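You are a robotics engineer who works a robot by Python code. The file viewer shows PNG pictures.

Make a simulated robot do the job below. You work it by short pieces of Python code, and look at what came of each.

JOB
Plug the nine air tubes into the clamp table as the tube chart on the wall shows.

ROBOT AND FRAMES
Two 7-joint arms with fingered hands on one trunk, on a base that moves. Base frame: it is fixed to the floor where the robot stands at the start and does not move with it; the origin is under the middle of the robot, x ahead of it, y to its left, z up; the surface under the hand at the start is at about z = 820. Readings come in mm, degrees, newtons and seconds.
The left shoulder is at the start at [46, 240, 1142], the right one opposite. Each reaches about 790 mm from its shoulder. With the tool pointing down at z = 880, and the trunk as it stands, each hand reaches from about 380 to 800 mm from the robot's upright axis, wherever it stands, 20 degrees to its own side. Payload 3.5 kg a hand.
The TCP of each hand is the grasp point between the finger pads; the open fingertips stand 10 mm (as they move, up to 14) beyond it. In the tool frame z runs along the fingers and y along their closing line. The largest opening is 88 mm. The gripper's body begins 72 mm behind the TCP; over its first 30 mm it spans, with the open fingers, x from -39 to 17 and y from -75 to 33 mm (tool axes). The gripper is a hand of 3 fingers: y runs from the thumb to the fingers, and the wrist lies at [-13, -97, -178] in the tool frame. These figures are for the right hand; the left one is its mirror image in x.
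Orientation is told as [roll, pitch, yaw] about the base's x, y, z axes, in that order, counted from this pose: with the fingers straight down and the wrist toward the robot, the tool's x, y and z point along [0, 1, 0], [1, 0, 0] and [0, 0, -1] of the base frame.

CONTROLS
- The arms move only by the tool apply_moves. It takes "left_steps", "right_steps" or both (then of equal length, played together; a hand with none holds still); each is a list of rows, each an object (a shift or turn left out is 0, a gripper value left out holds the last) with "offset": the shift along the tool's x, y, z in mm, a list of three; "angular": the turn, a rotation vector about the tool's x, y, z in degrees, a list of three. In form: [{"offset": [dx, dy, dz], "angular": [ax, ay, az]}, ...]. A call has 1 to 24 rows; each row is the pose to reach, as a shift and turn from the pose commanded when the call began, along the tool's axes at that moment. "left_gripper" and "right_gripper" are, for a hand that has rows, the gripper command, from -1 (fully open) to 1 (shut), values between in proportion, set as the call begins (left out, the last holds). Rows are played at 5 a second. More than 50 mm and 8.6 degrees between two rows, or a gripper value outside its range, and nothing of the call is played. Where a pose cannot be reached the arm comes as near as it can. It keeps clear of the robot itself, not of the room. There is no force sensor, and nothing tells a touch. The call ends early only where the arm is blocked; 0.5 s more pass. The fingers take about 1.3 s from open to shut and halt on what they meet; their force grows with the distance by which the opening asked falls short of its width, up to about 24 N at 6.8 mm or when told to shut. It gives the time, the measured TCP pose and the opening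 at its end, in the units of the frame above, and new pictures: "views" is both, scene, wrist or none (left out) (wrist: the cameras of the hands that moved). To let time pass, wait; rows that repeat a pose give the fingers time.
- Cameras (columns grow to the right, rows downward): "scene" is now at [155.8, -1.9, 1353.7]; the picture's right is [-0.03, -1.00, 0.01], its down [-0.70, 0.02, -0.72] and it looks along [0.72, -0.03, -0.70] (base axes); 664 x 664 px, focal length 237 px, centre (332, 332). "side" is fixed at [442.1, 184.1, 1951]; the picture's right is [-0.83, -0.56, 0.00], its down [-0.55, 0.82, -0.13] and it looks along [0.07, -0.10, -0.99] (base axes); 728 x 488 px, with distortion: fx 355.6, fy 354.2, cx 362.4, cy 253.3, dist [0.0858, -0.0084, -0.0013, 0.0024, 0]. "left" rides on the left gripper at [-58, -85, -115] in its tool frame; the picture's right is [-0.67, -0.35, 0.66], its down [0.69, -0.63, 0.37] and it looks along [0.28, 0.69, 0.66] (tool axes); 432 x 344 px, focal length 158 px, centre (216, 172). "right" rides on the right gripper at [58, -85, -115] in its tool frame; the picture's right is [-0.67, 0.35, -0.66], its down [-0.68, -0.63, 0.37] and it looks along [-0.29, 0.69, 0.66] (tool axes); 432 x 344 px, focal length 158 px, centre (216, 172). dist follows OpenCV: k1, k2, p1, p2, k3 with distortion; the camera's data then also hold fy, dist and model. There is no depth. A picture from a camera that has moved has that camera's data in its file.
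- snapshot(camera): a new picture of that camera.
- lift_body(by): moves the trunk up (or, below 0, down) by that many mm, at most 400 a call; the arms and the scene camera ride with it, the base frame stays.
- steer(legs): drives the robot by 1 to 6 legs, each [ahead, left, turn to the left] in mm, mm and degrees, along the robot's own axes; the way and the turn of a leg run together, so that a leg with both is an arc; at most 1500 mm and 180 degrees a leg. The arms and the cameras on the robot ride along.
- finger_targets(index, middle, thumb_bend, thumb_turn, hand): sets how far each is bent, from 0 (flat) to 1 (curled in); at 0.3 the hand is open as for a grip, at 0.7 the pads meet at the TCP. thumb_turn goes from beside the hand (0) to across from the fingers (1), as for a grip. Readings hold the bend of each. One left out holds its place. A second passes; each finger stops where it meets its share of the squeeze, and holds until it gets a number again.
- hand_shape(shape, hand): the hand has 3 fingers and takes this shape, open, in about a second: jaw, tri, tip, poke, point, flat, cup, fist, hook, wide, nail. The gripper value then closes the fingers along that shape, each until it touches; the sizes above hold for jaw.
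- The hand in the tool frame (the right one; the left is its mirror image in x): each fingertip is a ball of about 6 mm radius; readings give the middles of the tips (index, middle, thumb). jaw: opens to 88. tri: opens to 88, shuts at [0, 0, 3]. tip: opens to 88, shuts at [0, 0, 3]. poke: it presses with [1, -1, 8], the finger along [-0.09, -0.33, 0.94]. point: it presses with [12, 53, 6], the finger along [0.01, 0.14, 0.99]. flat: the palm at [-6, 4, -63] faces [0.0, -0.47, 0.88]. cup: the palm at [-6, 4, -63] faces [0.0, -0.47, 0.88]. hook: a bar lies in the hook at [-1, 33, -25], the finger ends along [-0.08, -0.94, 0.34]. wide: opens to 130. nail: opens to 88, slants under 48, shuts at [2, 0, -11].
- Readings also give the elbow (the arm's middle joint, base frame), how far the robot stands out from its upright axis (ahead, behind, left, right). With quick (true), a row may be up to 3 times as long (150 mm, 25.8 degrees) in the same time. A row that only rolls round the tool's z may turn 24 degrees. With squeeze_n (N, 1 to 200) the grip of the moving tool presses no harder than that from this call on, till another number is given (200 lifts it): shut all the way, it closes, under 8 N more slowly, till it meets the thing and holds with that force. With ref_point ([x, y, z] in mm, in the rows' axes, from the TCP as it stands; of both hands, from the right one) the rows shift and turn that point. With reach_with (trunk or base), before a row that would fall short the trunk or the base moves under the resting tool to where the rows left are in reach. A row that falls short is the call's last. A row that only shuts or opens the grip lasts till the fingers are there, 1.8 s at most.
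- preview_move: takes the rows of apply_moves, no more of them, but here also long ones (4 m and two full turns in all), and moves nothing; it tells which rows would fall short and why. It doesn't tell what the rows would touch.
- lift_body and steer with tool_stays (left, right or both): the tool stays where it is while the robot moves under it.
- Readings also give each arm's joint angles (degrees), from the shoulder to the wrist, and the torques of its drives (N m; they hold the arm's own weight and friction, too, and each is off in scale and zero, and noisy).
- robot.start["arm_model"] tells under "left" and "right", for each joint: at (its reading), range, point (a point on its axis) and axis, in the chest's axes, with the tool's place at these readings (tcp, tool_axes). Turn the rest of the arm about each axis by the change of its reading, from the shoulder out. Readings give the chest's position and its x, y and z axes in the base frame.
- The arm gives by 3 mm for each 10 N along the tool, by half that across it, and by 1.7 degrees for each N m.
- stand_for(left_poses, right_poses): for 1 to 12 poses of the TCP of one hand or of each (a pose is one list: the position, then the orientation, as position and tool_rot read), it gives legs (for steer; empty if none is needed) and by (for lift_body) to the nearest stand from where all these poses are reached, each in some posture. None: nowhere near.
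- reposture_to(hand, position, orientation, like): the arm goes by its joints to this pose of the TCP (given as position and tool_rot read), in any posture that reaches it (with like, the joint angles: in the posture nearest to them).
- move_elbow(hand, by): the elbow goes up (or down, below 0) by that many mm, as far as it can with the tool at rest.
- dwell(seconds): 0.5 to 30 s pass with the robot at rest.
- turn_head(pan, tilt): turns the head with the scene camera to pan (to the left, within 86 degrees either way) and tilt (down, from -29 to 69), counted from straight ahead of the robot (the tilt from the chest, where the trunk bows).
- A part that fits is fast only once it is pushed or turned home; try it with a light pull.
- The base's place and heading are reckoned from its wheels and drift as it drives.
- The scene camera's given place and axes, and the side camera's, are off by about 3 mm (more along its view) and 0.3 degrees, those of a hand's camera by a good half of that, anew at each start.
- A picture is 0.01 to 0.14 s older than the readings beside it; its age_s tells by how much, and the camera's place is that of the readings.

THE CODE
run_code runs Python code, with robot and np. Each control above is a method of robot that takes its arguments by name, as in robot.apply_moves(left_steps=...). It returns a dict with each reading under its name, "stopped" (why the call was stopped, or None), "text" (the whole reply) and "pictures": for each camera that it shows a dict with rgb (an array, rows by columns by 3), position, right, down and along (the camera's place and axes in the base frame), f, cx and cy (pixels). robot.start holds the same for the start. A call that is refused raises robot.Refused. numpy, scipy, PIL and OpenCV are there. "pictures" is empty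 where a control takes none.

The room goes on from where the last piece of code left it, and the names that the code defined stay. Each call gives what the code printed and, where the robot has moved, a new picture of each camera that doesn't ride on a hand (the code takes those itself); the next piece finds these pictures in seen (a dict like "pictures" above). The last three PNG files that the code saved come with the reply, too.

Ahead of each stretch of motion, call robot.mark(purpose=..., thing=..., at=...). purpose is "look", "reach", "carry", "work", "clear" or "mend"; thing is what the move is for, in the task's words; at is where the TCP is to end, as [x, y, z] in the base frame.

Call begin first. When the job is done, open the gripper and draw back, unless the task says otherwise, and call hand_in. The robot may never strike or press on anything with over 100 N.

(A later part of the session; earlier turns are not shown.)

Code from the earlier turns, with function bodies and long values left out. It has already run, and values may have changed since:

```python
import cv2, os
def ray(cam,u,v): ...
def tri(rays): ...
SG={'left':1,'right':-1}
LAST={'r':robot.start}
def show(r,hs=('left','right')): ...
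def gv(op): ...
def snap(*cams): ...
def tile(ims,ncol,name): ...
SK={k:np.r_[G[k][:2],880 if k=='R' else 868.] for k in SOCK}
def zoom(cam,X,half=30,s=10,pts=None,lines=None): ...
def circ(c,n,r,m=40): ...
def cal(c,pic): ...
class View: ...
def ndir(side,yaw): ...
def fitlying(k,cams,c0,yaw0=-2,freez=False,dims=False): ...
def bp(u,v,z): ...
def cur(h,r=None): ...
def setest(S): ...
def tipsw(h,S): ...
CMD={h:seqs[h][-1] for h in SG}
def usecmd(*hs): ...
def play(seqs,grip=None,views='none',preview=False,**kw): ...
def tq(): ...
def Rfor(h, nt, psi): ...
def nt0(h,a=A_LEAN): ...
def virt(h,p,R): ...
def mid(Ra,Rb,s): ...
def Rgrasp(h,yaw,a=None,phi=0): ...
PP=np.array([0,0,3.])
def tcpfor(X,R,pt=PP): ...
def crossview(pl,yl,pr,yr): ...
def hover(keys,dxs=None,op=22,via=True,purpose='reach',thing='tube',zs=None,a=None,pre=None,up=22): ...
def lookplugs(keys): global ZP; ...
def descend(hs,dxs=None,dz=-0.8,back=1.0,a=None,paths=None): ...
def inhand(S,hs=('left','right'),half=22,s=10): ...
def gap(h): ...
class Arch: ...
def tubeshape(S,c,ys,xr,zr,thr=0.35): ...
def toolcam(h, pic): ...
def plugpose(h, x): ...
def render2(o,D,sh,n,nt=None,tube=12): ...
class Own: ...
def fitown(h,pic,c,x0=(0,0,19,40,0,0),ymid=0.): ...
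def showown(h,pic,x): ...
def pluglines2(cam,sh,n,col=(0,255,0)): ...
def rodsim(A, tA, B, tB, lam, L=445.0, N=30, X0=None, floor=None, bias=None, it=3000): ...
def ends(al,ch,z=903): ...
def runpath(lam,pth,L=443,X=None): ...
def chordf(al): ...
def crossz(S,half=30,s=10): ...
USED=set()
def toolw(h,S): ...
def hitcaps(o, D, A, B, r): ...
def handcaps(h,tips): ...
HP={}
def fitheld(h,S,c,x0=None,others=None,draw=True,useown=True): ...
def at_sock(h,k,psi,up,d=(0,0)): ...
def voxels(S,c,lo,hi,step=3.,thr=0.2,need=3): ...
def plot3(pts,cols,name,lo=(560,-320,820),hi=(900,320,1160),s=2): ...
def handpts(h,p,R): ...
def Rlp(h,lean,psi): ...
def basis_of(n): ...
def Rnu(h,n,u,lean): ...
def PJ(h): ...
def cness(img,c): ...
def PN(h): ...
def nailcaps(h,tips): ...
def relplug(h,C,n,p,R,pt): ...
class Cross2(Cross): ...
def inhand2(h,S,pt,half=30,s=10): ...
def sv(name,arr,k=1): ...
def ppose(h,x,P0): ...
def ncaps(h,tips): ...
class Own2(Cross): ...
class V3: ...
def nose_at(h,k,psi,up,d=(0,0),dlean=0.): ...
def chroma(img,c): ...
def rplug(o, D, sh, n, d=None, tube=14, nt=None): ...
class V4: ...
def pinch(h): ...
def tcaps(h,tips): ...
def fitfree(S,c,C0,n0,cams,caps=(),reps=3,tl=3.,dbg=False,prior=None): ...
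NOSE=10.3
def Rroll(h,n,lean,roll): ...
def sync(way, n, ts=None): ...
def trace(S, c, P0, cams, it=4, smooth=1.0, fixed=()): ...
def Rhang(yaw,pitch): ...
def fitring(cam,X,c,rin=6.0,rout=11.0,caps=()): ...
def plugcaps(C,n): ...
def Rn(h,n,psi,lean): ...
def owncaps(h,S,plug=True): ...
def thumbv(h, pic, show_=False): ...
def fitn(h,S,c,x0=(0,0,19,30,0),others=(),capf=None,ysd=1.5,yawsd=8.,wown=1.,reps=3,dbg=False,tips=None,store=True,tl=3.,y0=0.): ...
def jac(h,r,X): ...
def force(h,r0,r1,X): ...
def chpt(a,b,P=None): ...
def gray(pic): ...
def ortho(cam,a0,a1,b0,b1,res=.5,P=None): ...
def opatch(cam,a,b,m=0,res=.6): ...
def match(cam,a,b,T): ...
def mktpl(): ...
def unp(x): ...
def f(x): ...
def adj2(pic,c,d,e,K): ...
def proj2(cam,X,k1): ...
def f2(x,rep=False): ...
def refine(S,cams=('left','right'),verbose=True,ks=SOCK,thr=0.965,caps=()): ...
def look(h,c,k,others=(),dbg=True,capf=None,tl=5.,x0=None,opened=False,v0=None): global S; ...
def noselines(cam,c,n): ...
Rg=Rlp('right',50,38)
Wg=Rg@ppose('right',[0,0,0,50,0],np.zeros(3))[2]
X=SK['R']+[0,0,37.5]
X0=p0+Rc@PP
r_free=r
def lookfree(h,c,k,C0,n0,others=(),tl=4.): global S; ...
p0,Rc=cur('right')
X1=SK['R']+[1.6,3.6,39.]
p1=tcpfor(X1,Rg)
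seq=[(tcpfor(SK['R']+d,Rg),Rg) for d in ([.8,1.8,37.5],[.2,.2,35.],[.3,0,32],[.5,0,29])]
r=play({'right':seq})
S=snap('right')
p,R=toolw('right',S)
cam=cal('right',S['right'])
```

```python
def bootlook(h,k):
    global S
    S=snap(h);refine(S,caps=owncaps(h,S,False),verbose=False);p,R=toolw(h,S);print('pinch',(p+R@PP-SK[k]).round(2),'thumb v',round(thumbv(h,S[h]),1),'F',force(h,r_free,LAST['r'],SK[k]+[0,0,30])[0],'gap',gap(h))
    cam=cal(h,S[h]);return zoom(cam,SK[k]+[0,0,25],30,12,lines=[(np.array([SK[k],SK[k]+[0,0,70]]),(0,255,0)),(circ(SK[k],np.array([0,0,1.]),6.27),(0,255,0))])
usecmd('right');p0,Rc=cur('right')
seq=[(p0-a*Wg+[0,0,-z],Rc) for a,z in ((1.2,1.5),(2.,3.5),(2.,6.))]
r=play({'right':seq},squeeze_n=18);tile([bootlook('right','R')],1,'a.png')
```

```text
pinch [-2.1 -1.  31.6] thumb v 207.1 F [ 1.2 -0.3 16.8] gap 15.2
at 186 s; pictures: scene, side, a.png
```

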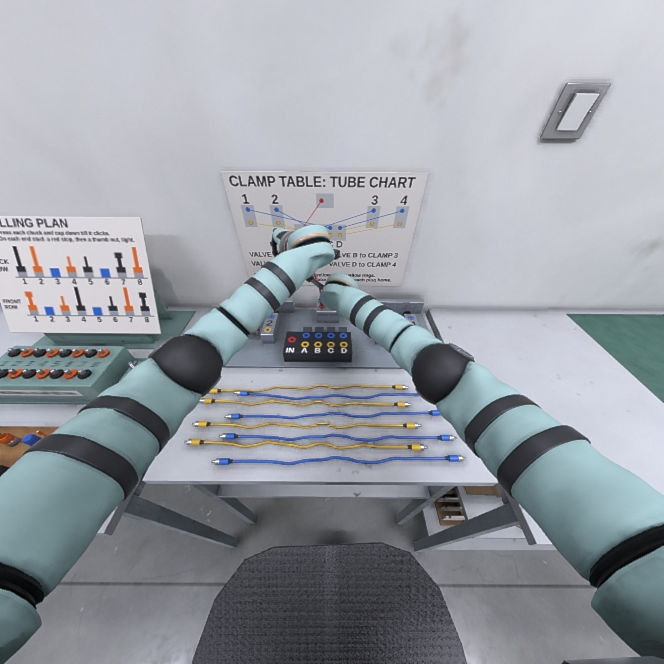

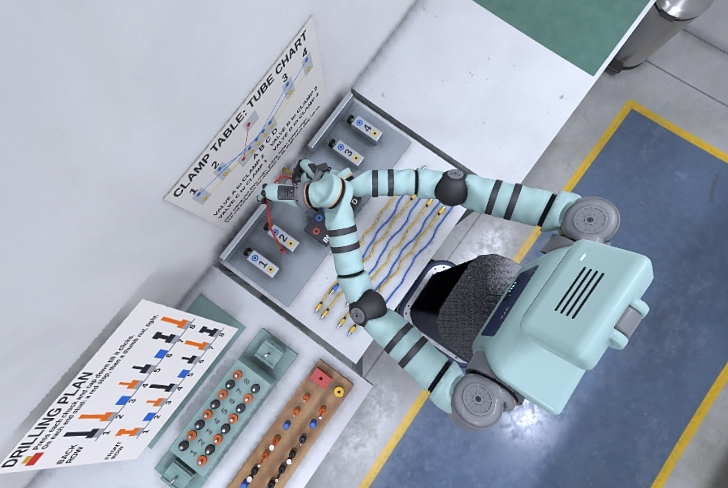

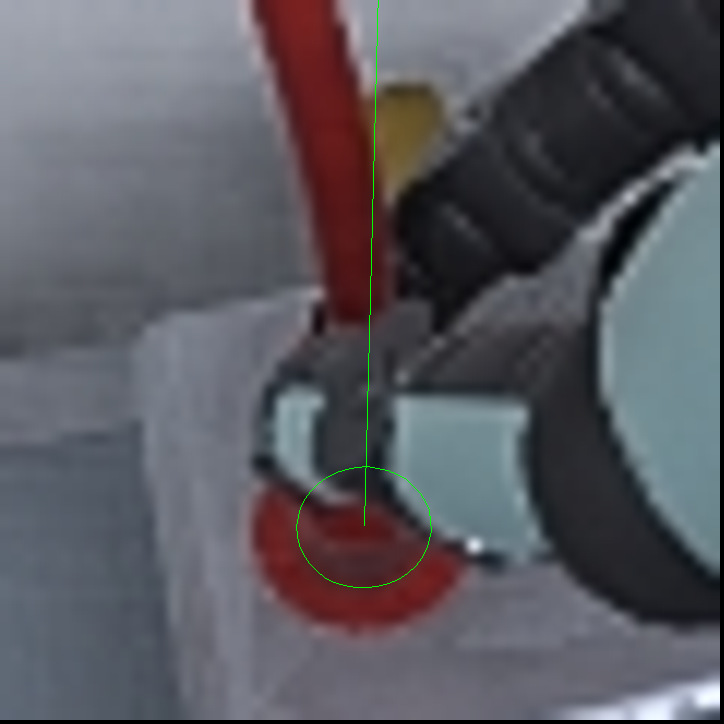

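```python
usecmd('right');p0,Rc=cur('right')
seq=[(p0+a*Wg+[0,0,-z],Rc) for a,z in ((0,2.),(.2,4.))]
r=play({'right':seq});ims=[bootlook('right','R')];tile(ims,1,'a.png')
```

```text
pinch [-1.7 -1.4 30.9] thumb v 207.0 F [-1.7 -1.5 23.8] gap 14.7
at 187 s; pictures: scene, side, a.png
```

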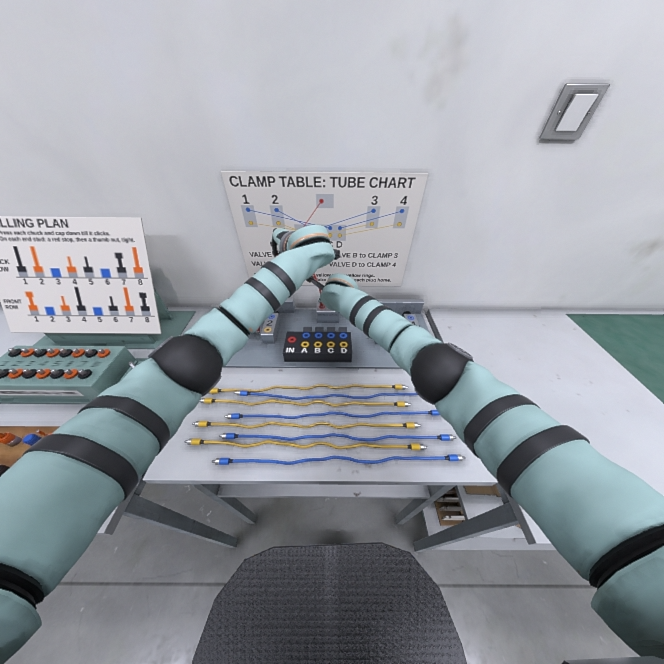

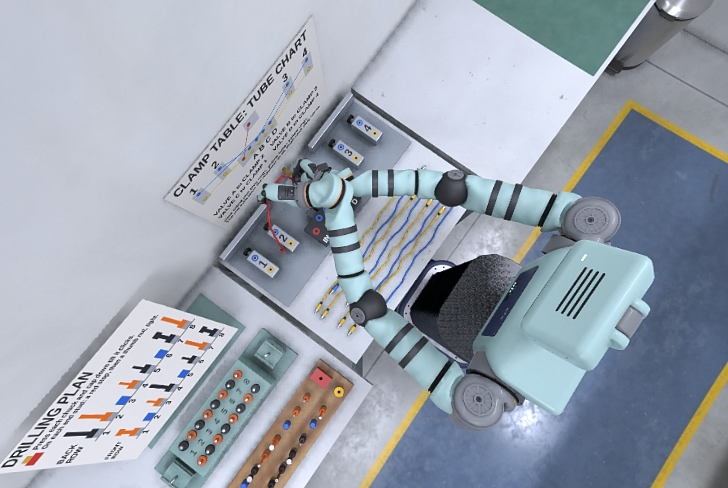

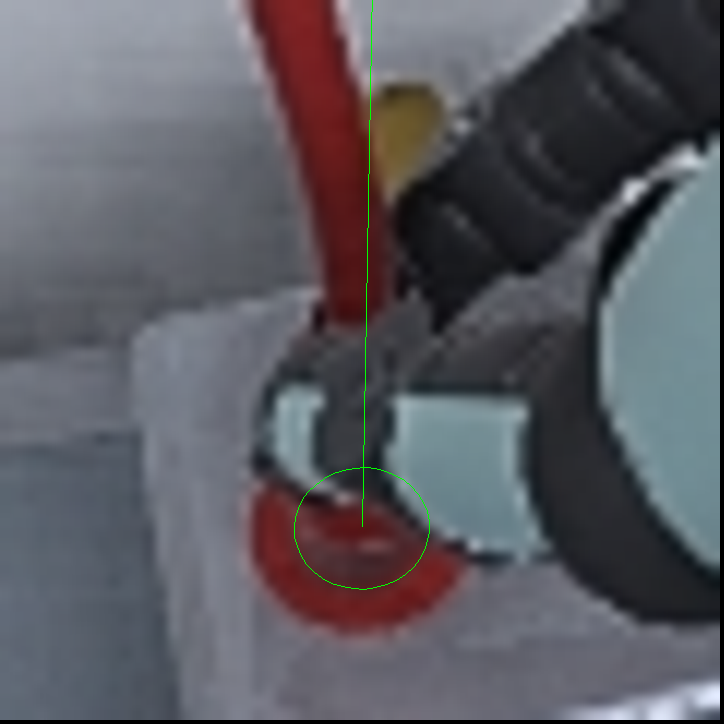

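```python
usecmd('right');p0,Rc=cur('right')
seq=[(p0+a*Wg+[0,0,z],Rc) for a,z in ((0,4.),(0,8.),(.2,12.),(.4,15.5))]
robot.mark(purpose='work',thing='red tube, try the regulator plug with a light pull',at=[float(x) for x in seq[-1][0]])
r=play({'right':seq});ims=[bootlook('right','R')];tile(ims,1,'a.png')
```

```text
pinch [-0.3 -0.9 34.3] thumb v 207.0 F [-1.2 -0.7 -2. ] gap 14.5
at 188 s; pictures: scene, side, a.png
```

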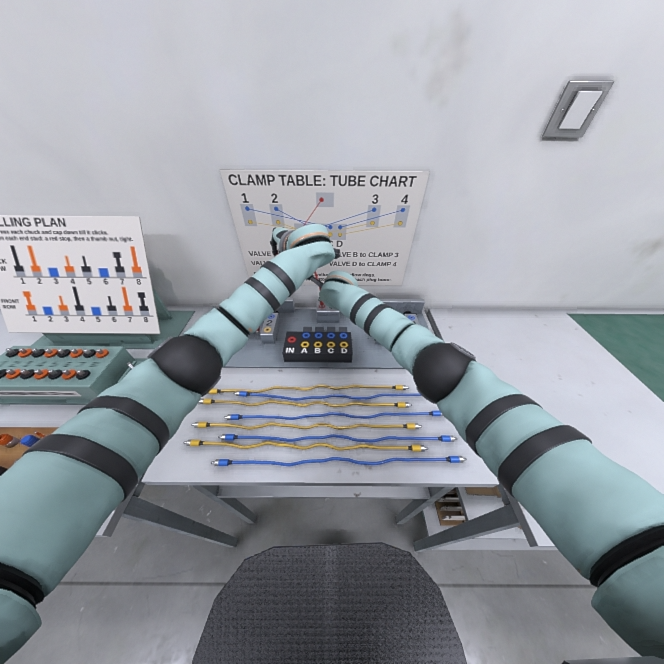

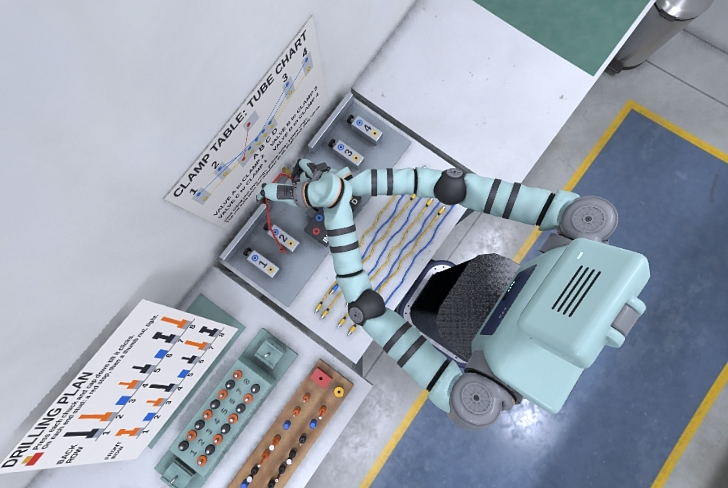

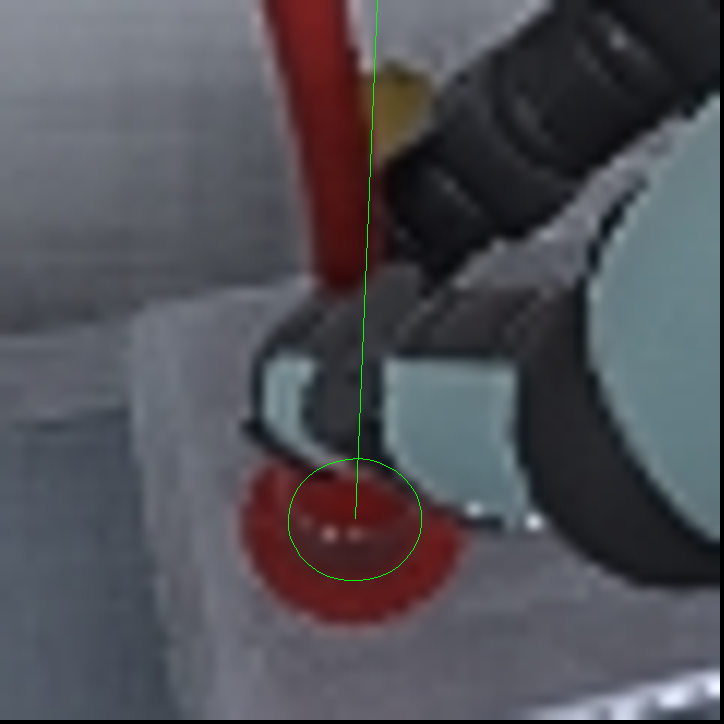

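```python
usecmd('right');p0,Rc=cur('right')
r=play({'right':[(p0+[0,0,1.5],Rc),(p0+[0,0,3.2],Rc)]});ims=[bootlook('right','R')];tile(ims,1,'a.png')
```

```text
pinch [-0.3 -1.2 38.1] thumb v 207.3 F [ 2.2  0.1 -7. ] gap 15.9
at 190 s; pictures: scene, side, a.png
```

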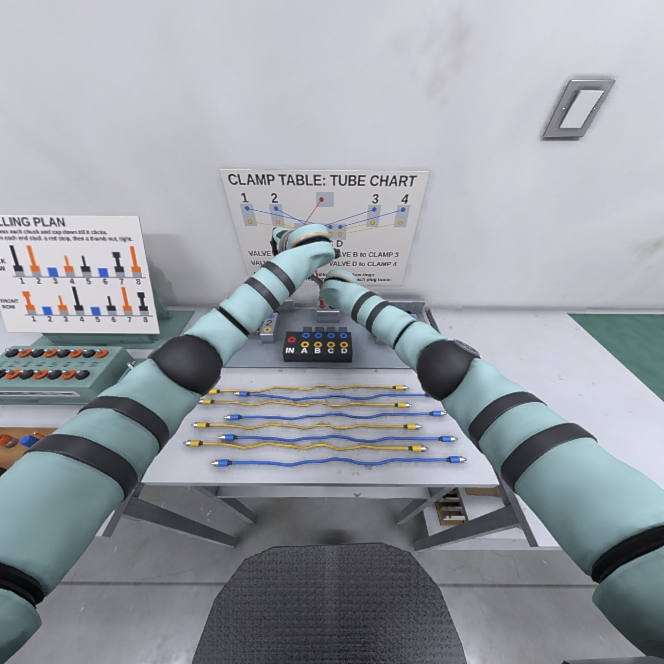

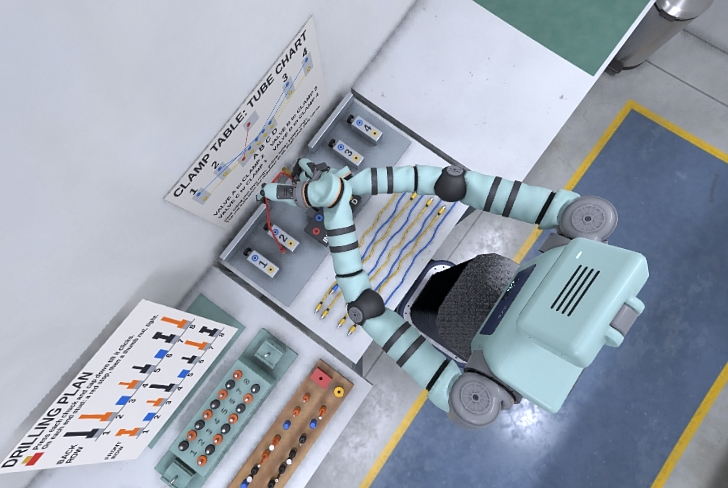

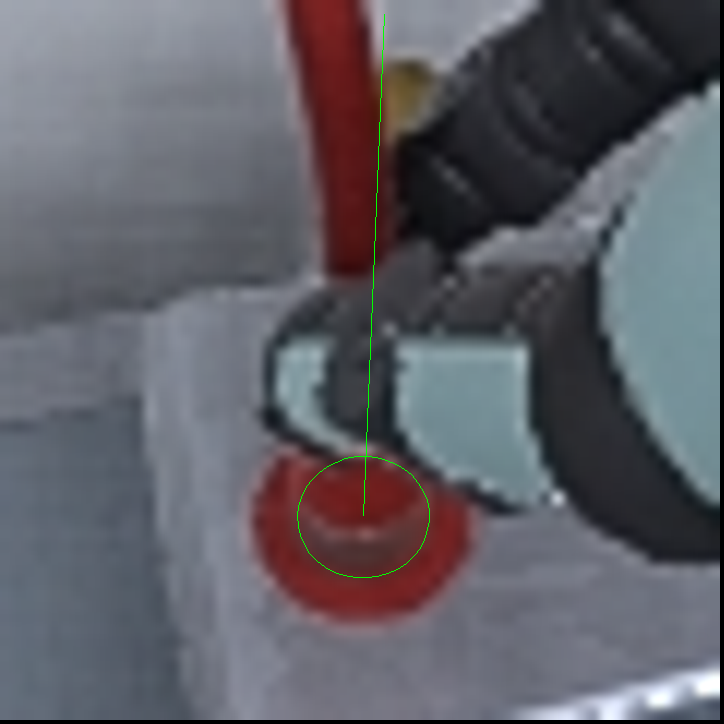

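```python
USED.add('R')
from scipy.ndimage import distance_transform_edt, maximum_filter
def blobs(cam,c,X,rad=60.,rings=True):
    # thick parts of the colour mask near X: (u,v,half width px, implied depth)
    img=np.asarray(cam['rgb']);up=3;Y=cv2.resize(chroma(img,c).astype(np.float32),None,fx=up,fy=up,interpolation=cv2.INTER_CUBIC)
    m=Y>np.maximum(.5*maximum_filter(Y,5*up),22)
    D=distance_transform_edt(m)/up;pk=(D==maximum_filter(D,4*up))&(D>.9);v,u=np.nonzero(pk);out=[]
    for a,b in zip(u,v):
        o,d=ray(cam,(a+.5)/up,(b+.5)/up);t=(np.array(X)-o)@d
        if t>20 and np.linalg.norm(o+t*d-X)<rad: out.append(((a+.5)/up,(b+.5)/up,D[b,a],6.3*cam['f']/D[b,a]/(d@cam['along']),t))
    return out
S=snap('left','right','scene','side');refine(S,('left','right','scene'))
cl_=cal('left',S['left']);cd=cal('side',S['side'])
c0,e=tri([ray(cl_,272,343),ray(cd,283,250)]);print(c0,e)
tile([zoom(cd,c0,25,12),cv2.resize(np.asarray(S['left']['rgb']),None,fx=2,fy=2)],2,'a.png')
for k in ('left','side','scene'): print(k,np.round(blobs(cal(k,S[k]),'r',c0,50),1).tolist())
print(CMD['left'][0])
```

```text
left rings ['1b'] chart 15 e [ 0.13 -0.16 -0.56  0.08 -0.05 -0.02] rms 0.04
right rings [] chart 22 e [ 1.19  0.76  0.49  0.05 -0.03 -0.11] rms 0.03
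scene rings ['2y', 'IN', 'Ab', 'Bb', 'Cb', 'Db', 'Ay', 'By', 'Cy', 'Dy'] chart 0 e [-0.13 -0.04 -0.    0.04 -0.01 -0.04] rms 0.03
[725.3 200.3 878.5] [np.float64(3.5801362320122445), np.float64(3.5801362320124626)]
left []
side [[274.2, 236.5, 1.5, 1549.7, 1112.6], [276.2, 239.2, 1.5, 1547.2, 1112.9], [276.5, 239.8, 1.5, 1546.8, 1113.0], [276.8, 240.5, 1.5, 1546.4, 1113.1], [277.2, 241.2, 1.5, 1546.0, 1113.1], [277.5, 241.8, 1.5, 1545.5, 1113.2], [277.8, 242.5, 1.5, 1545.1, 1113.2], [278.2, 243.2, 1.5, 1544.7, 1113.3], [278.8, 244.2, 1.5, 1544.0, 1113.3], [280.2, 246.2, 1.7, 1379.7, 1113.4], [281.2, 247.5, 1.7, 1378.8, 1113.5], [282.5, 250.2, 2.1, 1089.1, 1113.5]]
scene [[258.5, 329.8, 0.9, 1660.7, 732.9], [267.8, 329.8, 2.1, 734.9, 732.2]]
[ 788.5  112.9 1064.5]
at 190 s; pictures: a.png
```

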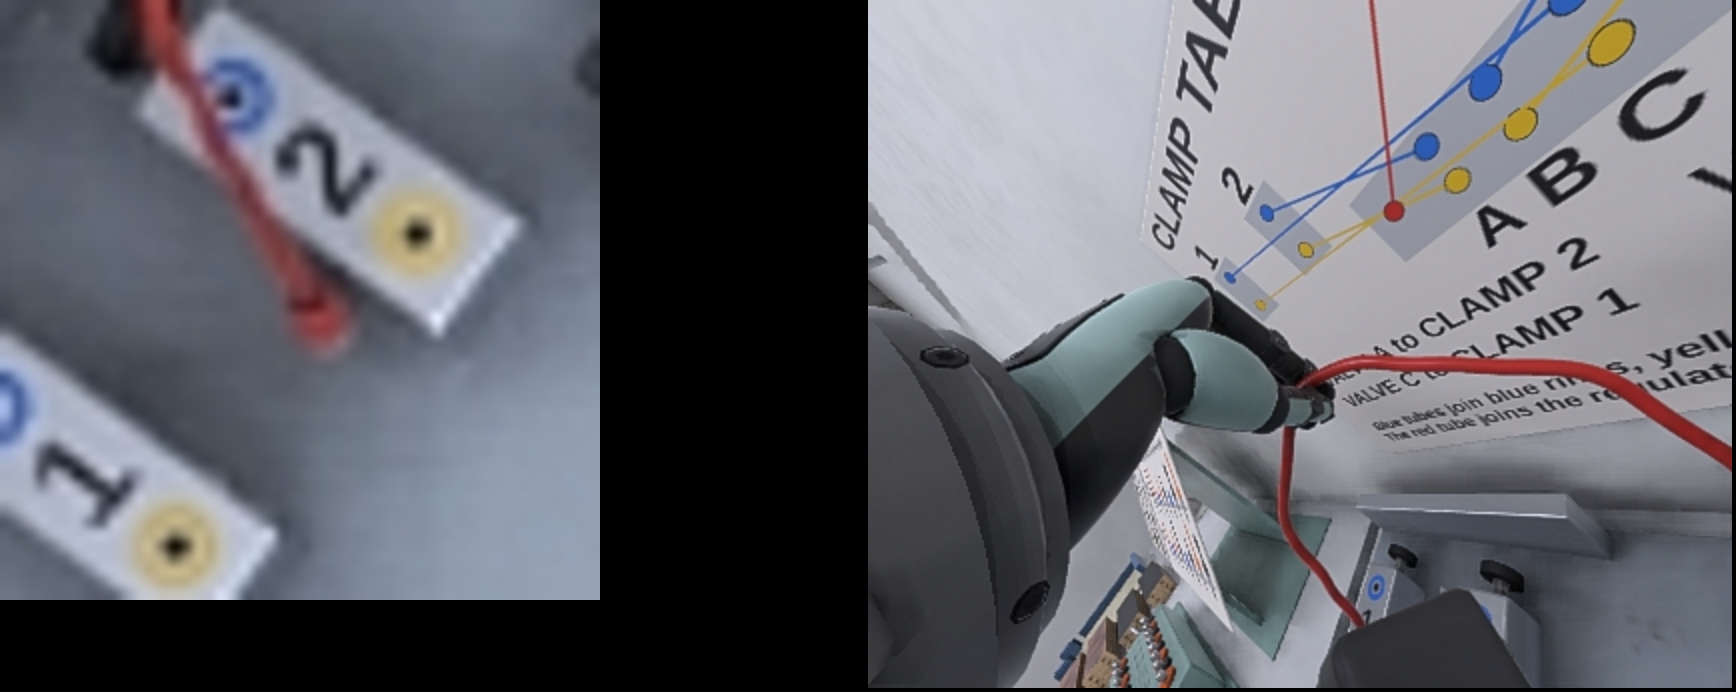

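```python
import inspect, time
S=snap('scene','side','left','right')
ims=[cv2.resize(np.asarray(S['scene']['rgb'])[130:450,172:492],None,fx=2.5,fy=2.5,interpolation=cv2.INTER_CUBIC),cv2.resize(np.asarray(S['side']['rgb'])[60:380,200:520],None,fx=2.5,fy=2.5,interpolation=cv2.INTER_CUBIC)]
tile(ims,2,'a.png')
tile([cv2.resize(np.asarray(S[c]['rgb']),None,fx=2,fy=2,interpolation=cv2.INTER_CUBIC) for c in ('left','right')],2,'b.png')
print(CMD['left'][0],CMD['right'][0]); print(HP.keys(), SG, PP)
```

```text
[ 788.5  112.9 1064.5] [809.1   5.9 918.7]
dict_keys(['left', 'right']) {'left': 1, 'right': -1} [0. 0. 3.]
at 190 s; pictures: a.png, b.png
```

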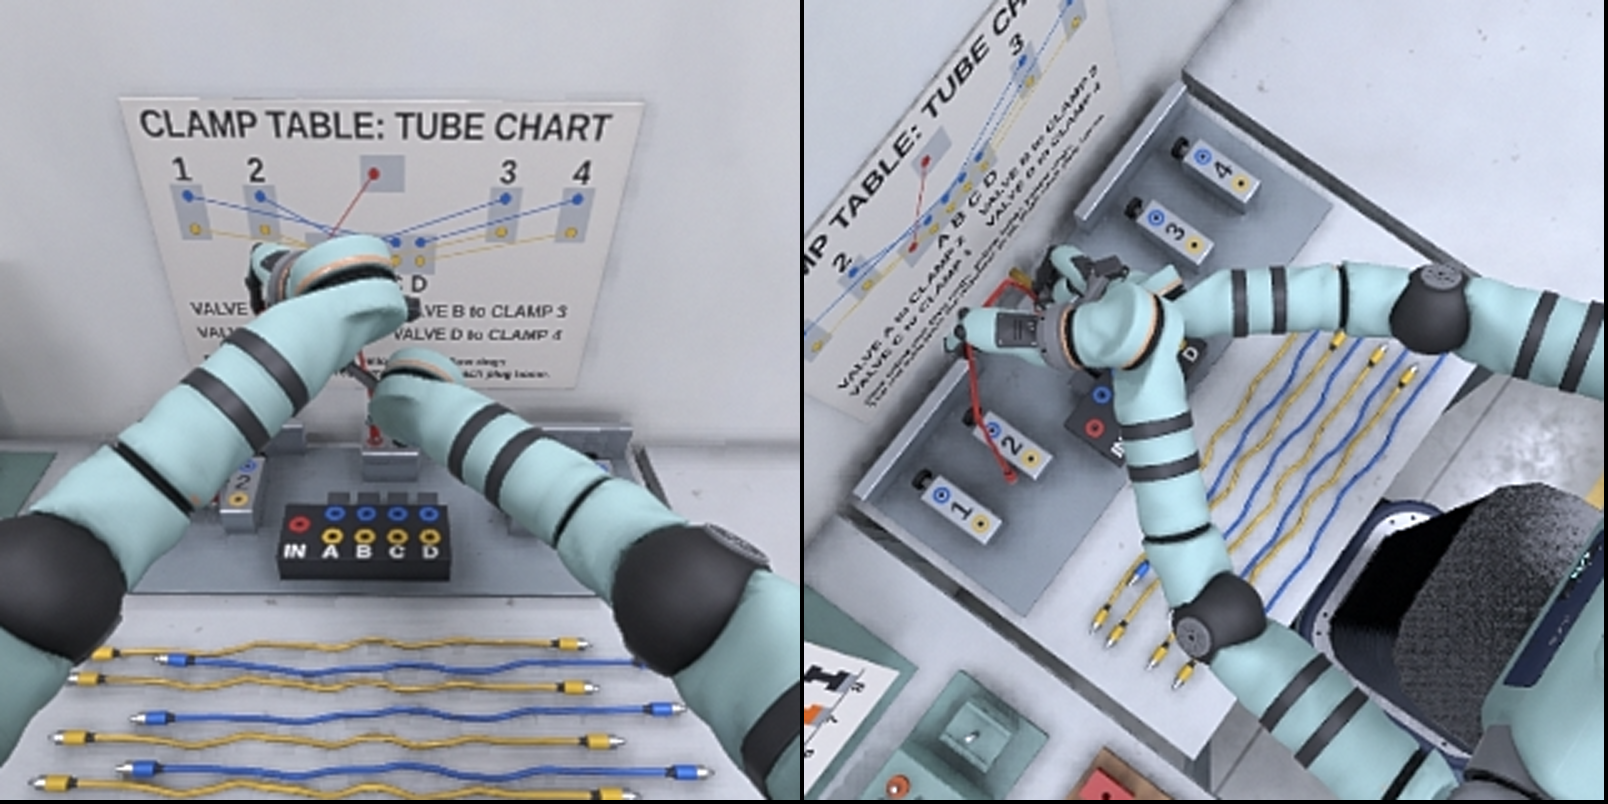

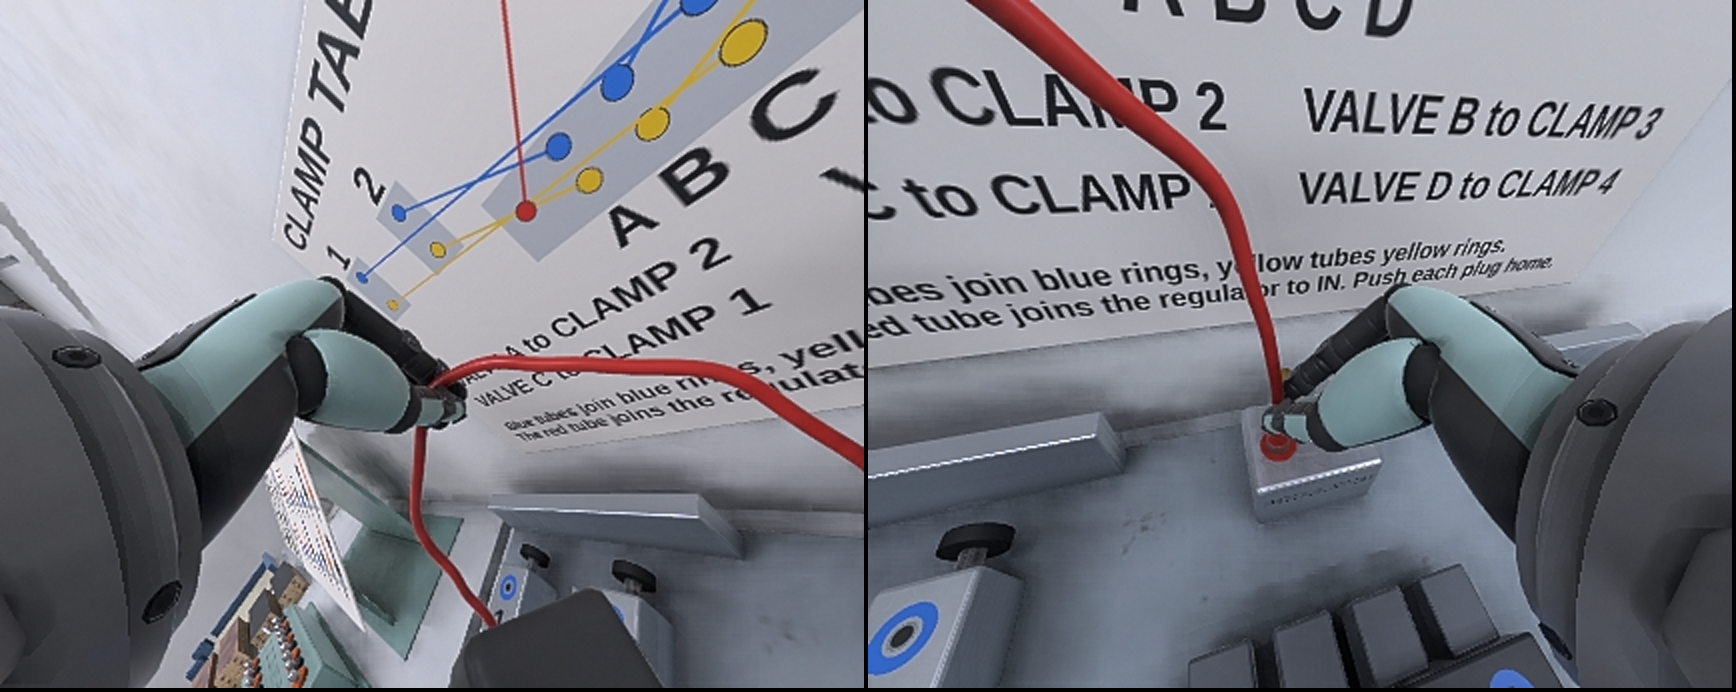

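```python
usecmd('left','right')
pR,RR=cur('right');pL,RL=cur('left')
def Uof(h,psi): return np.array([np.sin(np.radians(psi)),-SG[h]*np.cos(np.radians(psi)),0])
Rw=Rlp('right',40,30);pw=tcpfor(SK['IN']-50*Uof('right',30)+[0,0,58],Rw)
seq1={'right':[(pR+[0,0,-1],RR),(pR+[0,0,-1],RR)]}
way={'right':[(pR-22*Uof('right',38)+[0,0,16],RR),(pR+[-70,-5,22],mid(RR,Rw,.5)),(pw,Rw)],
     'left':[(pL+[0,0,8],RL),(pL+[-8,-12,20],mid(RL,Rhang(42,35),.3)),(np.array([755,56,1084.]),Rhang(42,35))]}
sq=sync(way,10,[0,.22,.55,1])
sq={'right':seq1['right']+sq['right'],'left':[(pL,RL)]*2+sq['left']}
print(play(sq,preview=True)['text'])
robot.mark(purpose='clear',thing='red tube plug in the regulator',at=[float(x) for x in pw])
r=play(sq,grip={'right':gv(26)});show(r);tq()
```

```text
every row is in reach
left fingertips at the last pose, as now bent (base frame): [[760.0, 55.0, 1083.0], [748.0, 63.0, 1080.0], [754.0, 56.0, 1080.0]]
right fingertips at the last pose, as now bent (base frame): [[654.0, 48.0, 926.0], [624.0, 15.0, 952.0], [640.0, 55.0, 926.0]]
t 193.1 stopped None chest [64.6, 0.1, 1143.7]
left [755.1, 54.7, 1083.8] [0.4, -35.2, 41.6] open 0.0 tips [[-4.6, 1.7, 3.5], [9.1, -2.2, 3.2], [0.8, -2.7, 3.2]] elb [400.0, 129.1, 1103.4] q [89.2, 0.2, -29.3, 43.9, 10.2, -115.5, 109.9]
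right [647.1, 49.6, 929.4] [50.3, 0.4, -29.9] open 25.9 tips [[0.7, 19.2, 4.4], [-6.7, -3.1, -40.0], [-0.5, -19.8, 1.6]] elb [354.5, -273.6, 963.4] q [56.9, 19.8, -46.7, 95.0, 28.8, -81.6, 139.1]
torques {'left': [12.91, 3.53, 1.73, 4.61, -0.64, -0.25, -0.17], 'right': [13.13, 0.86, 4.68, 3.7, -0.4, 0.17, -0.01]}
at 193 s; pictures: scene, side
```

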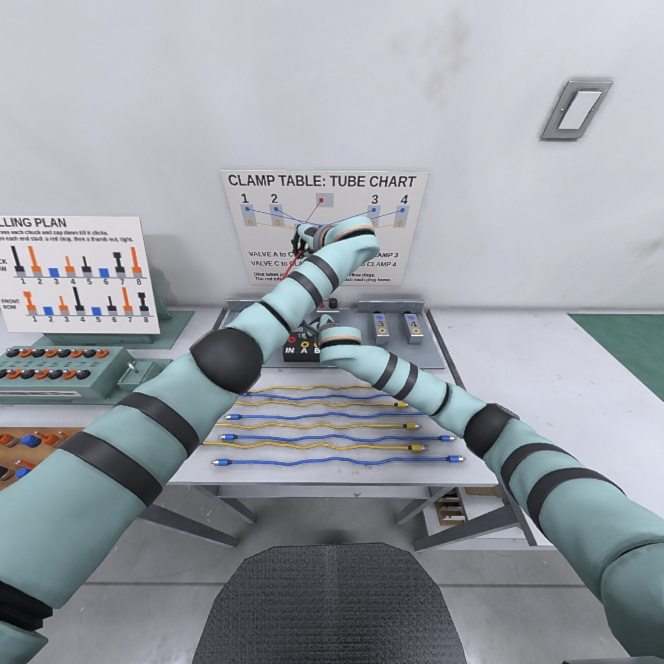

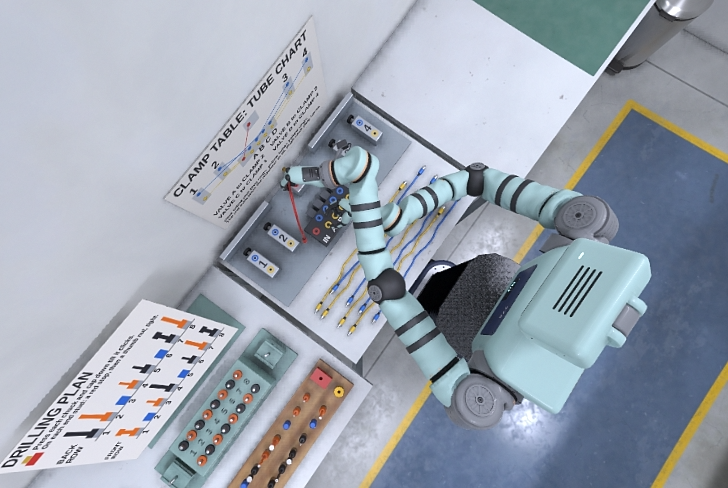

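```python
def over(S=None,hands=('left','right')):
    S=S or snap('scene','side',*hands)
    ims=[cv2.resize(np.asarray(S['scene']['rgb'])[150:470,172:492],None,fx=2,fy=2,interpolation=cv2.INTER_CUBIC),cv2.resize(np.asarray(S['side']['rgb'])[60:380,200:520],None,fx=2,fy=2,interpolation=cv2.INTER_CUBIC)]
    ims+=[cv2.resize(np.asarray(S[c]['rgb']),(804,640),interpolation=cv2.INTER_CUBIC) for c in hands]
    tile(ims,2,'b.png');return S
S=over()
for c in S:
    print(c,[tuple(np.round(b,1)) for b in blobs(cal(c,S[c]),'r',SK['IN']+[0,10,45],70)])
```

```text
)), (np.float64(247.2), np.float64(314.5), np.float64(2.4), np.float64(563.4), np.float64(275.8)), (np.float64(272.2), np.float64(314.5), np.float64(1.3), np.float64(1039.4), np.float64(277.4)), (np.float64(272.2), np.float64(314.8), np.float64(1.3), np.float64(1040.4), np.float64(277.4)), (np.float64(247.5), np.float64(315.2), np.float64(2.4), np.float64(564.7), np.float64(276.0)), (np.float64(272.2), np.float64(315.2), np.float64(1.3), np.float64(1041.5), np.float64(277.5)), (np.float64(272.2), np.float64(315.5), np.float64(1.3), np.float64(1042.5), np.float64(277.5)), (np.float64(272.2), np.float64(315.8), np.float64(1.3), np.float64(1043.5), np.float64(277.6)), (np.float64(248.2), np.float64(316.2), np.float64(2.4), np.float64(566.7), np.float64(276.2)), (np.float64(272.2), np.float64(316.2), np.float64(1.3), np.float64(1044.5), np.float64(277.6)), (np.float64(250.5), np.float64(319.8), np.float64(2.4), np.float64(574.1), np.float64(276.9)), (np.float64(275.5), np.float64(320.5), np.float64(2.0), np.float64(708.0), np.float64(278.1)), (np.float64(275.8), np.float64(320.5), np.float64(2.0), np.float64(708.3), np.float64(278.1)), (np.float64(276.2), np.float64(320.5), np.float64(2.0), np.float64(708.6), np.float64(278.1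)), (np.float64(252.2), np.float64(322.2), np.float64(2.4), np.float64(578.9), np.float64(277.3)), (np.float64(252.5), np.float64(322.8), np.float64(2.4), np.float64(580.3), np.float64(277.4)), (np.float64(254.5), np.float64(325.8), np.float64(2.4), np.float64(586.5), np.float64(277.8)), (np.float64(256.5), np.float64(328.8), np.float64(2.4), np.float64(592.9), np.float64(278.2)), (np.float64(257.8), np.float64(330.8), np.float64(2.4), np.float64(597.2), np.float64(278.5)), (np.float64(258.5), np.float64(331.8), np.float64(2.4), np.float64(599.3), np.float64(278.6)), (np.float64(261.5), np.float64(335.5), np.float64(2.4), np.float64(607.6), np.float64(279.0)), (np.float64(263.5), np.float64(337.8), np.float64(2.4), np.float64(625.1), np.float64(279.3)), (np.float64(263.8), np.float64(338.2), np.float64(2.4), np.float64(625.9), np.float64(279.3)), (np.float64(264.2), np.float64(338.5), np.float64(2.4), np.float64(626.7), np.float64(279.3)), (np.float64(264.5), np.float64(338.8), np.float64(2.4), np.float64(627.5), np.float64(279.4)), (np.float64(264.8), np.float64(339.2), np.float64(2.4), np.float64(628.3), np.float64(279.4)), (np.float64(265.2), np.float64(339.5), np.float64(2.4), np.float64(629.2), np.float64(279.4)), (np.float64(268.2), np.float64(343.8), np.float64(3.0), np.float64(502.2), np.float64(279.7))]
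right [(np.float64(129.8), np.float64(144.2), np.float64(3.1), np.float64(373.1), np.float64(179.7)), (np.float64(130.2), np.float64(145.2), np.float64(3.1), np.float64(372.5), np.float64(180.1)), (np.float64(130.8), np.float64(147.8), np.float64(3.0), np.float64(377.8), np.float64(181.1)), (np.float64(131.2), np.float64(149.2), np.float64(3.0), np.float64(377.1), np.float64(181.5)), (np.float64(131.5), np.float64(150.5), np.float64(3.0), np.float64(376.5), np.float64(182.0)), (np.float64(131.5), np.float64(150.8), np.float64(3.0), np.float64(376.4), np.float64(182.1)), (np.float64(132.2), np.float64(153.2), np.float64(3.1), np.float64(368.5), np.float64(182.9)), (np.float64(132.2), np.float64(153.5), np.float64(3.1), np.float64(368.4), np.float64(183.0)), (np.float64(132.5), np.float64(154.8), np.float64(3.1), np.float64(367.9), np.float64(183.4)), (np.float64(133.2), np.float64(158.8), np.float64(3.3), np.float64(343.1), np.float64(184.6)), (np.float64(133.8), np.float64(162.8), np.float64(3.0), np.float64(374.3), np.float64(185.6)), (np.float64(134.5), np.float64(166.5), np.float64(3.2), np.float64(354.2), np.float64(186.6)), (np.float64(134.8), np.float64(168.8), np.float64(3.2), np.float64(353.8), np.float64(187.1)), (np.float64(135.5), np.float64(172.8), np.float64(3.0), np.float64(372.2), np.float64(188.0)), (np.float64(135.5), np.float64(173.2), np.float64(3.0), np.float64(372.2), np.float64(188.0)), (np.float64(136.5), np.float64(178.5), np.float64(2.8), np.float64(391.3), np.float64(189.1)), (np.float64(136.8), np.float64(179.5), np.float64(2.8), np.float64(391.1), np.float64(189.2)), (np.float64(137.8), np.float64(183.8), np.float64(2.8), np.float64(390.6), np.float64(189.9)), (np.float64(138.2), np.float64(185.5), np.float64(2.8), np.float64(390.6), np.float64(190.2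)), (np.float64(138.5), np.float64(186.8), np.float64(2.8), np.float64(390.5), np.float64(190.3)), (np.float64(139.5), np.float64(190.8), np.float64(2.8), np.float64(390.4), np.float64(190.8)), (np.float64(140.2), np.float64(193.2), np.float64(2.7), np.float64(404.4), np.float64(191.0)), (np.float64(140.5), np.float64(193.8), np.float64(2.7), np.float64(404.3), np.float64(191.1)), (np.float64(140.5), np.float64(194.2), np.float64(2.7), np.float64(404.3), np.float64(191.1)), (np.float64(141.2), np.float64(196.5), np.float64(2.7), np.float64(413.6), np.float64(191.3)), (np.float64(141.5), np.float64(197.5), np.float64(2.7), np.float64(413.6), np.float64(191.4)), (np.float64(142.2), np.float64(199.8), np.float64(2.7), np.float64(417.0), np.float64(191.5)), (np.float64(142.2), np.float64(200.2), np.float64(2.7), np.float64(417.1), np.float64(191.5)), (np.float64(142.2), np.float64(200.5), np.float64(2.7), np.float64(417.3), np.float64(191.5)), (np.float64(142.8), np.float64(202.8), np.float64(2.7), np.float64(417.5), np.float64(191.6)), (np.float64(142.8), np.float64(203.2), np.float64(2.7), np.float64(417.7), np.float64(191.6)), (np.float64(133.8), np.float64(203.8), np.float64(1.4), np.float64(805.5), np.float64(190.6)), (np.float64(143.2), np.float64(204.5), np.float64(2.7), np.float64(417.9), np.float64(191.6)), (np.float64(132.2), np.float64(209.2), np.float64(0.9), np.float64(1220.1), np.float64(190.3)), (np.float64(123.5), np.float64(209.5), np.float64(1.7), np.float64(706.1), np.float64(189.0)), (np.float64(131.8), np.float64(209.5), np.float64(0.9), np.float64(1221.6), np.float64(190.2)), (np.float64(123.5), np.float64(209.8), np.float64(1.7), np.float64(706.4), np.float64(189.0)), (np.float64(131.2), np.float64(209.8), np.float64(0.9), np.float64(1224.1), np.float64(190.1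)), (np.float64(123.8), np.float64(210.2), np.float64(1.7), np.float64(706.0), np.float64(189.0)), (np.float64(123.8), np.float64(210.5), np.float64(1.7), np.float64(706.3), np.float64(189.0)), (np.float64(124.2), np.float64(210.5), np.float64(1.7), np.float64(705.6), np.float64(189.0)), (np.float64(124.2), np.float64(210.8), np.float64(1.7), np.float64(705.9), np.float64(189.0)), (np.float64(124.5), np.float64(210.8), np.float64(1.7), np.float64(705.3), np.float64(189.1)), (np.float64(177.2), np.float64(217.2), np.float64(1.8), np.float64(592.3), np.float64(190.6)), (np.float64(176.5), np.float64(217.5), np.float64(1.8), np.float64(593.1), np.float64(190.7)), (np.float64(182.8), np.float64(217.5), np.float64(2.1), np.float64(494.8), np.float64(189.9)), (np.float64(146.5), np.float64(217.8), np.float64(5.4), np.float64(208.8), np.float64(191.2)), (np.float64(175.8), np.float64(217.8), np.float64(1.8), np.float64(594.0), np.float64(190.7)), (np.float64(183.2), np.float64(217.8), np.float64(2.1), np.float64(494.9), np.float64(189.8)), (np.float64(175.5), np.float64(218.2), np.float64(1.8), np.float64(594.6), np.float64(190.7)), (np.float64(183.5), np.float64(218.2), np.float64(2.1), np.float64(495.0), np.float64(189.7)), (np.float64(183.8), np.float64(218.5), np.float64(2.1), np.float64(495.1), np.float64(189.6)), (np.float64(172.8), np.float64(221.8), np.float64(2.0), np.float64(539.0), np.float64(190.5)), (np.float64(173.5), np.float64(225.8), np.float64(2.4), np.float64(460.1), np.float64(189.9)), (np.float64(173.8), np.float64(226.2), np.float64(2.4), np.float64(460.2), np.float64(189.8)), (np.float64(178.5), np.float64(227.2), np.float64(2.0), np.float64(539.9), np.float64(189.2)), (np.float64(204.8), np.float64(234.8), np.float64(1.5), np.float64(719.8), np.float64(182.1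))]
at 194 s; pictures: b.png
```

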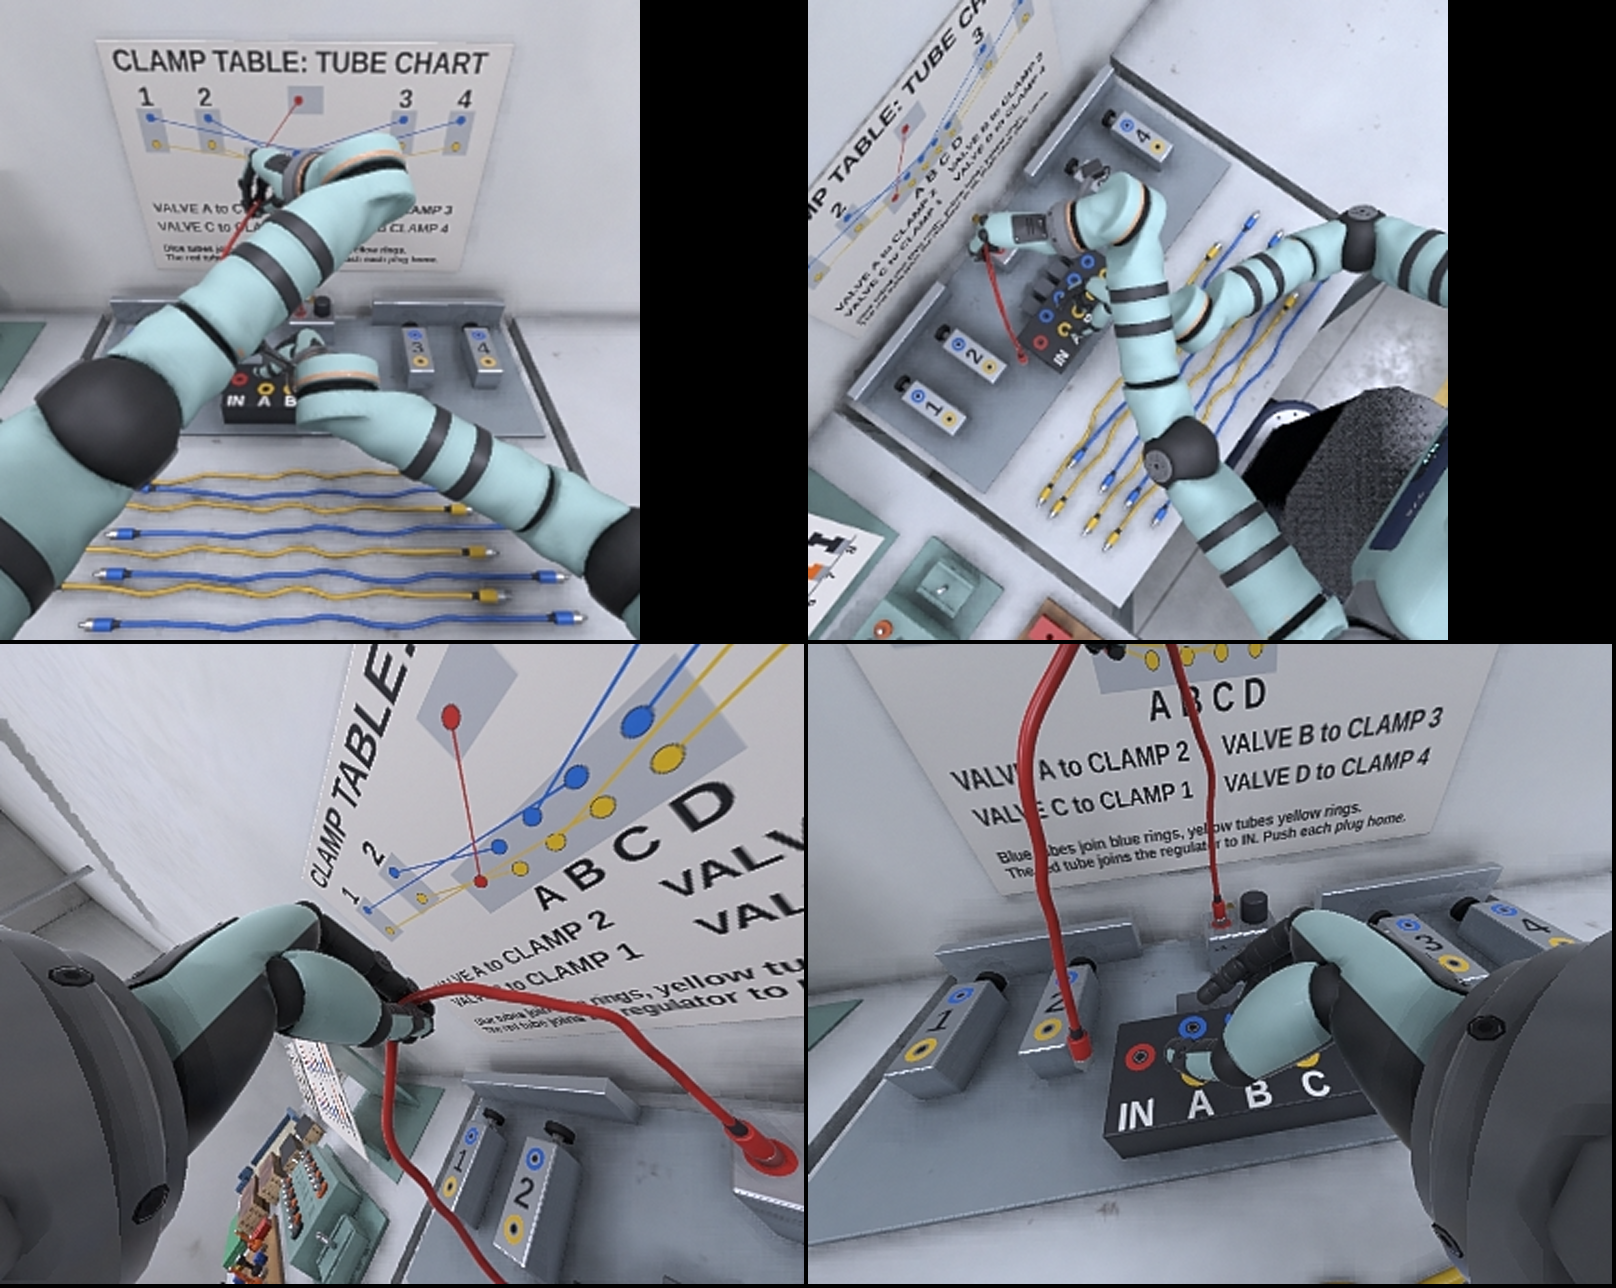

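```python
refine(S,['left','right','scene'],caps=owncaps('right',S,False))
X=tri([ray(cal('right',S['right']),146.5,217.8),ray(cal('side',S['side']),306.5,239)]);print(X)
X=X[0] if isinstance(X,tuple) else X
C,n,ims=fitfree(S,'r',X,[-.15,.15,-1],['right','side'],dbg=True,tl=6);tile(ims,2,'a.png')
print(C-SK['IN'],np.degrees(np.arccos(-n[2])))
```

```text
left rings ['1b', '1y', '2b'] chart 18 e [ 0.23  0.66  1.17  0.1  -0.01  0.02] rms 0.03
right rings ['1b', '1y', '2y', '3b', '3y', '4b', 'IN', 'Ab'] chart 30 e [-0.26 -0.24  0.18 -0.05  0.03 -0.14] rms 0.04
scene rings ['3b', '3y', '4b', '4y', 'IN', 'Ay'] chart 0 e [-0.12 -0.1   0.28  0.01  0.01  0.01] rms 0.03
(array([681.2, 132.4, 880.9]), [np.float64(0.8627736559893822), np.float64(0.8627736559891483)])
centre [679.02 130.56 887.96] dir [-0.1   0.18 -0.98] nose [676.2  135.39 860.93] sd [0.08 0.06 0.11 0.11 0.2 ] rms 0.045 ['right', 'side']
[ 5.5 36.3 19.2] 11.7083424271436
at 194 s; pictures: a.png
```

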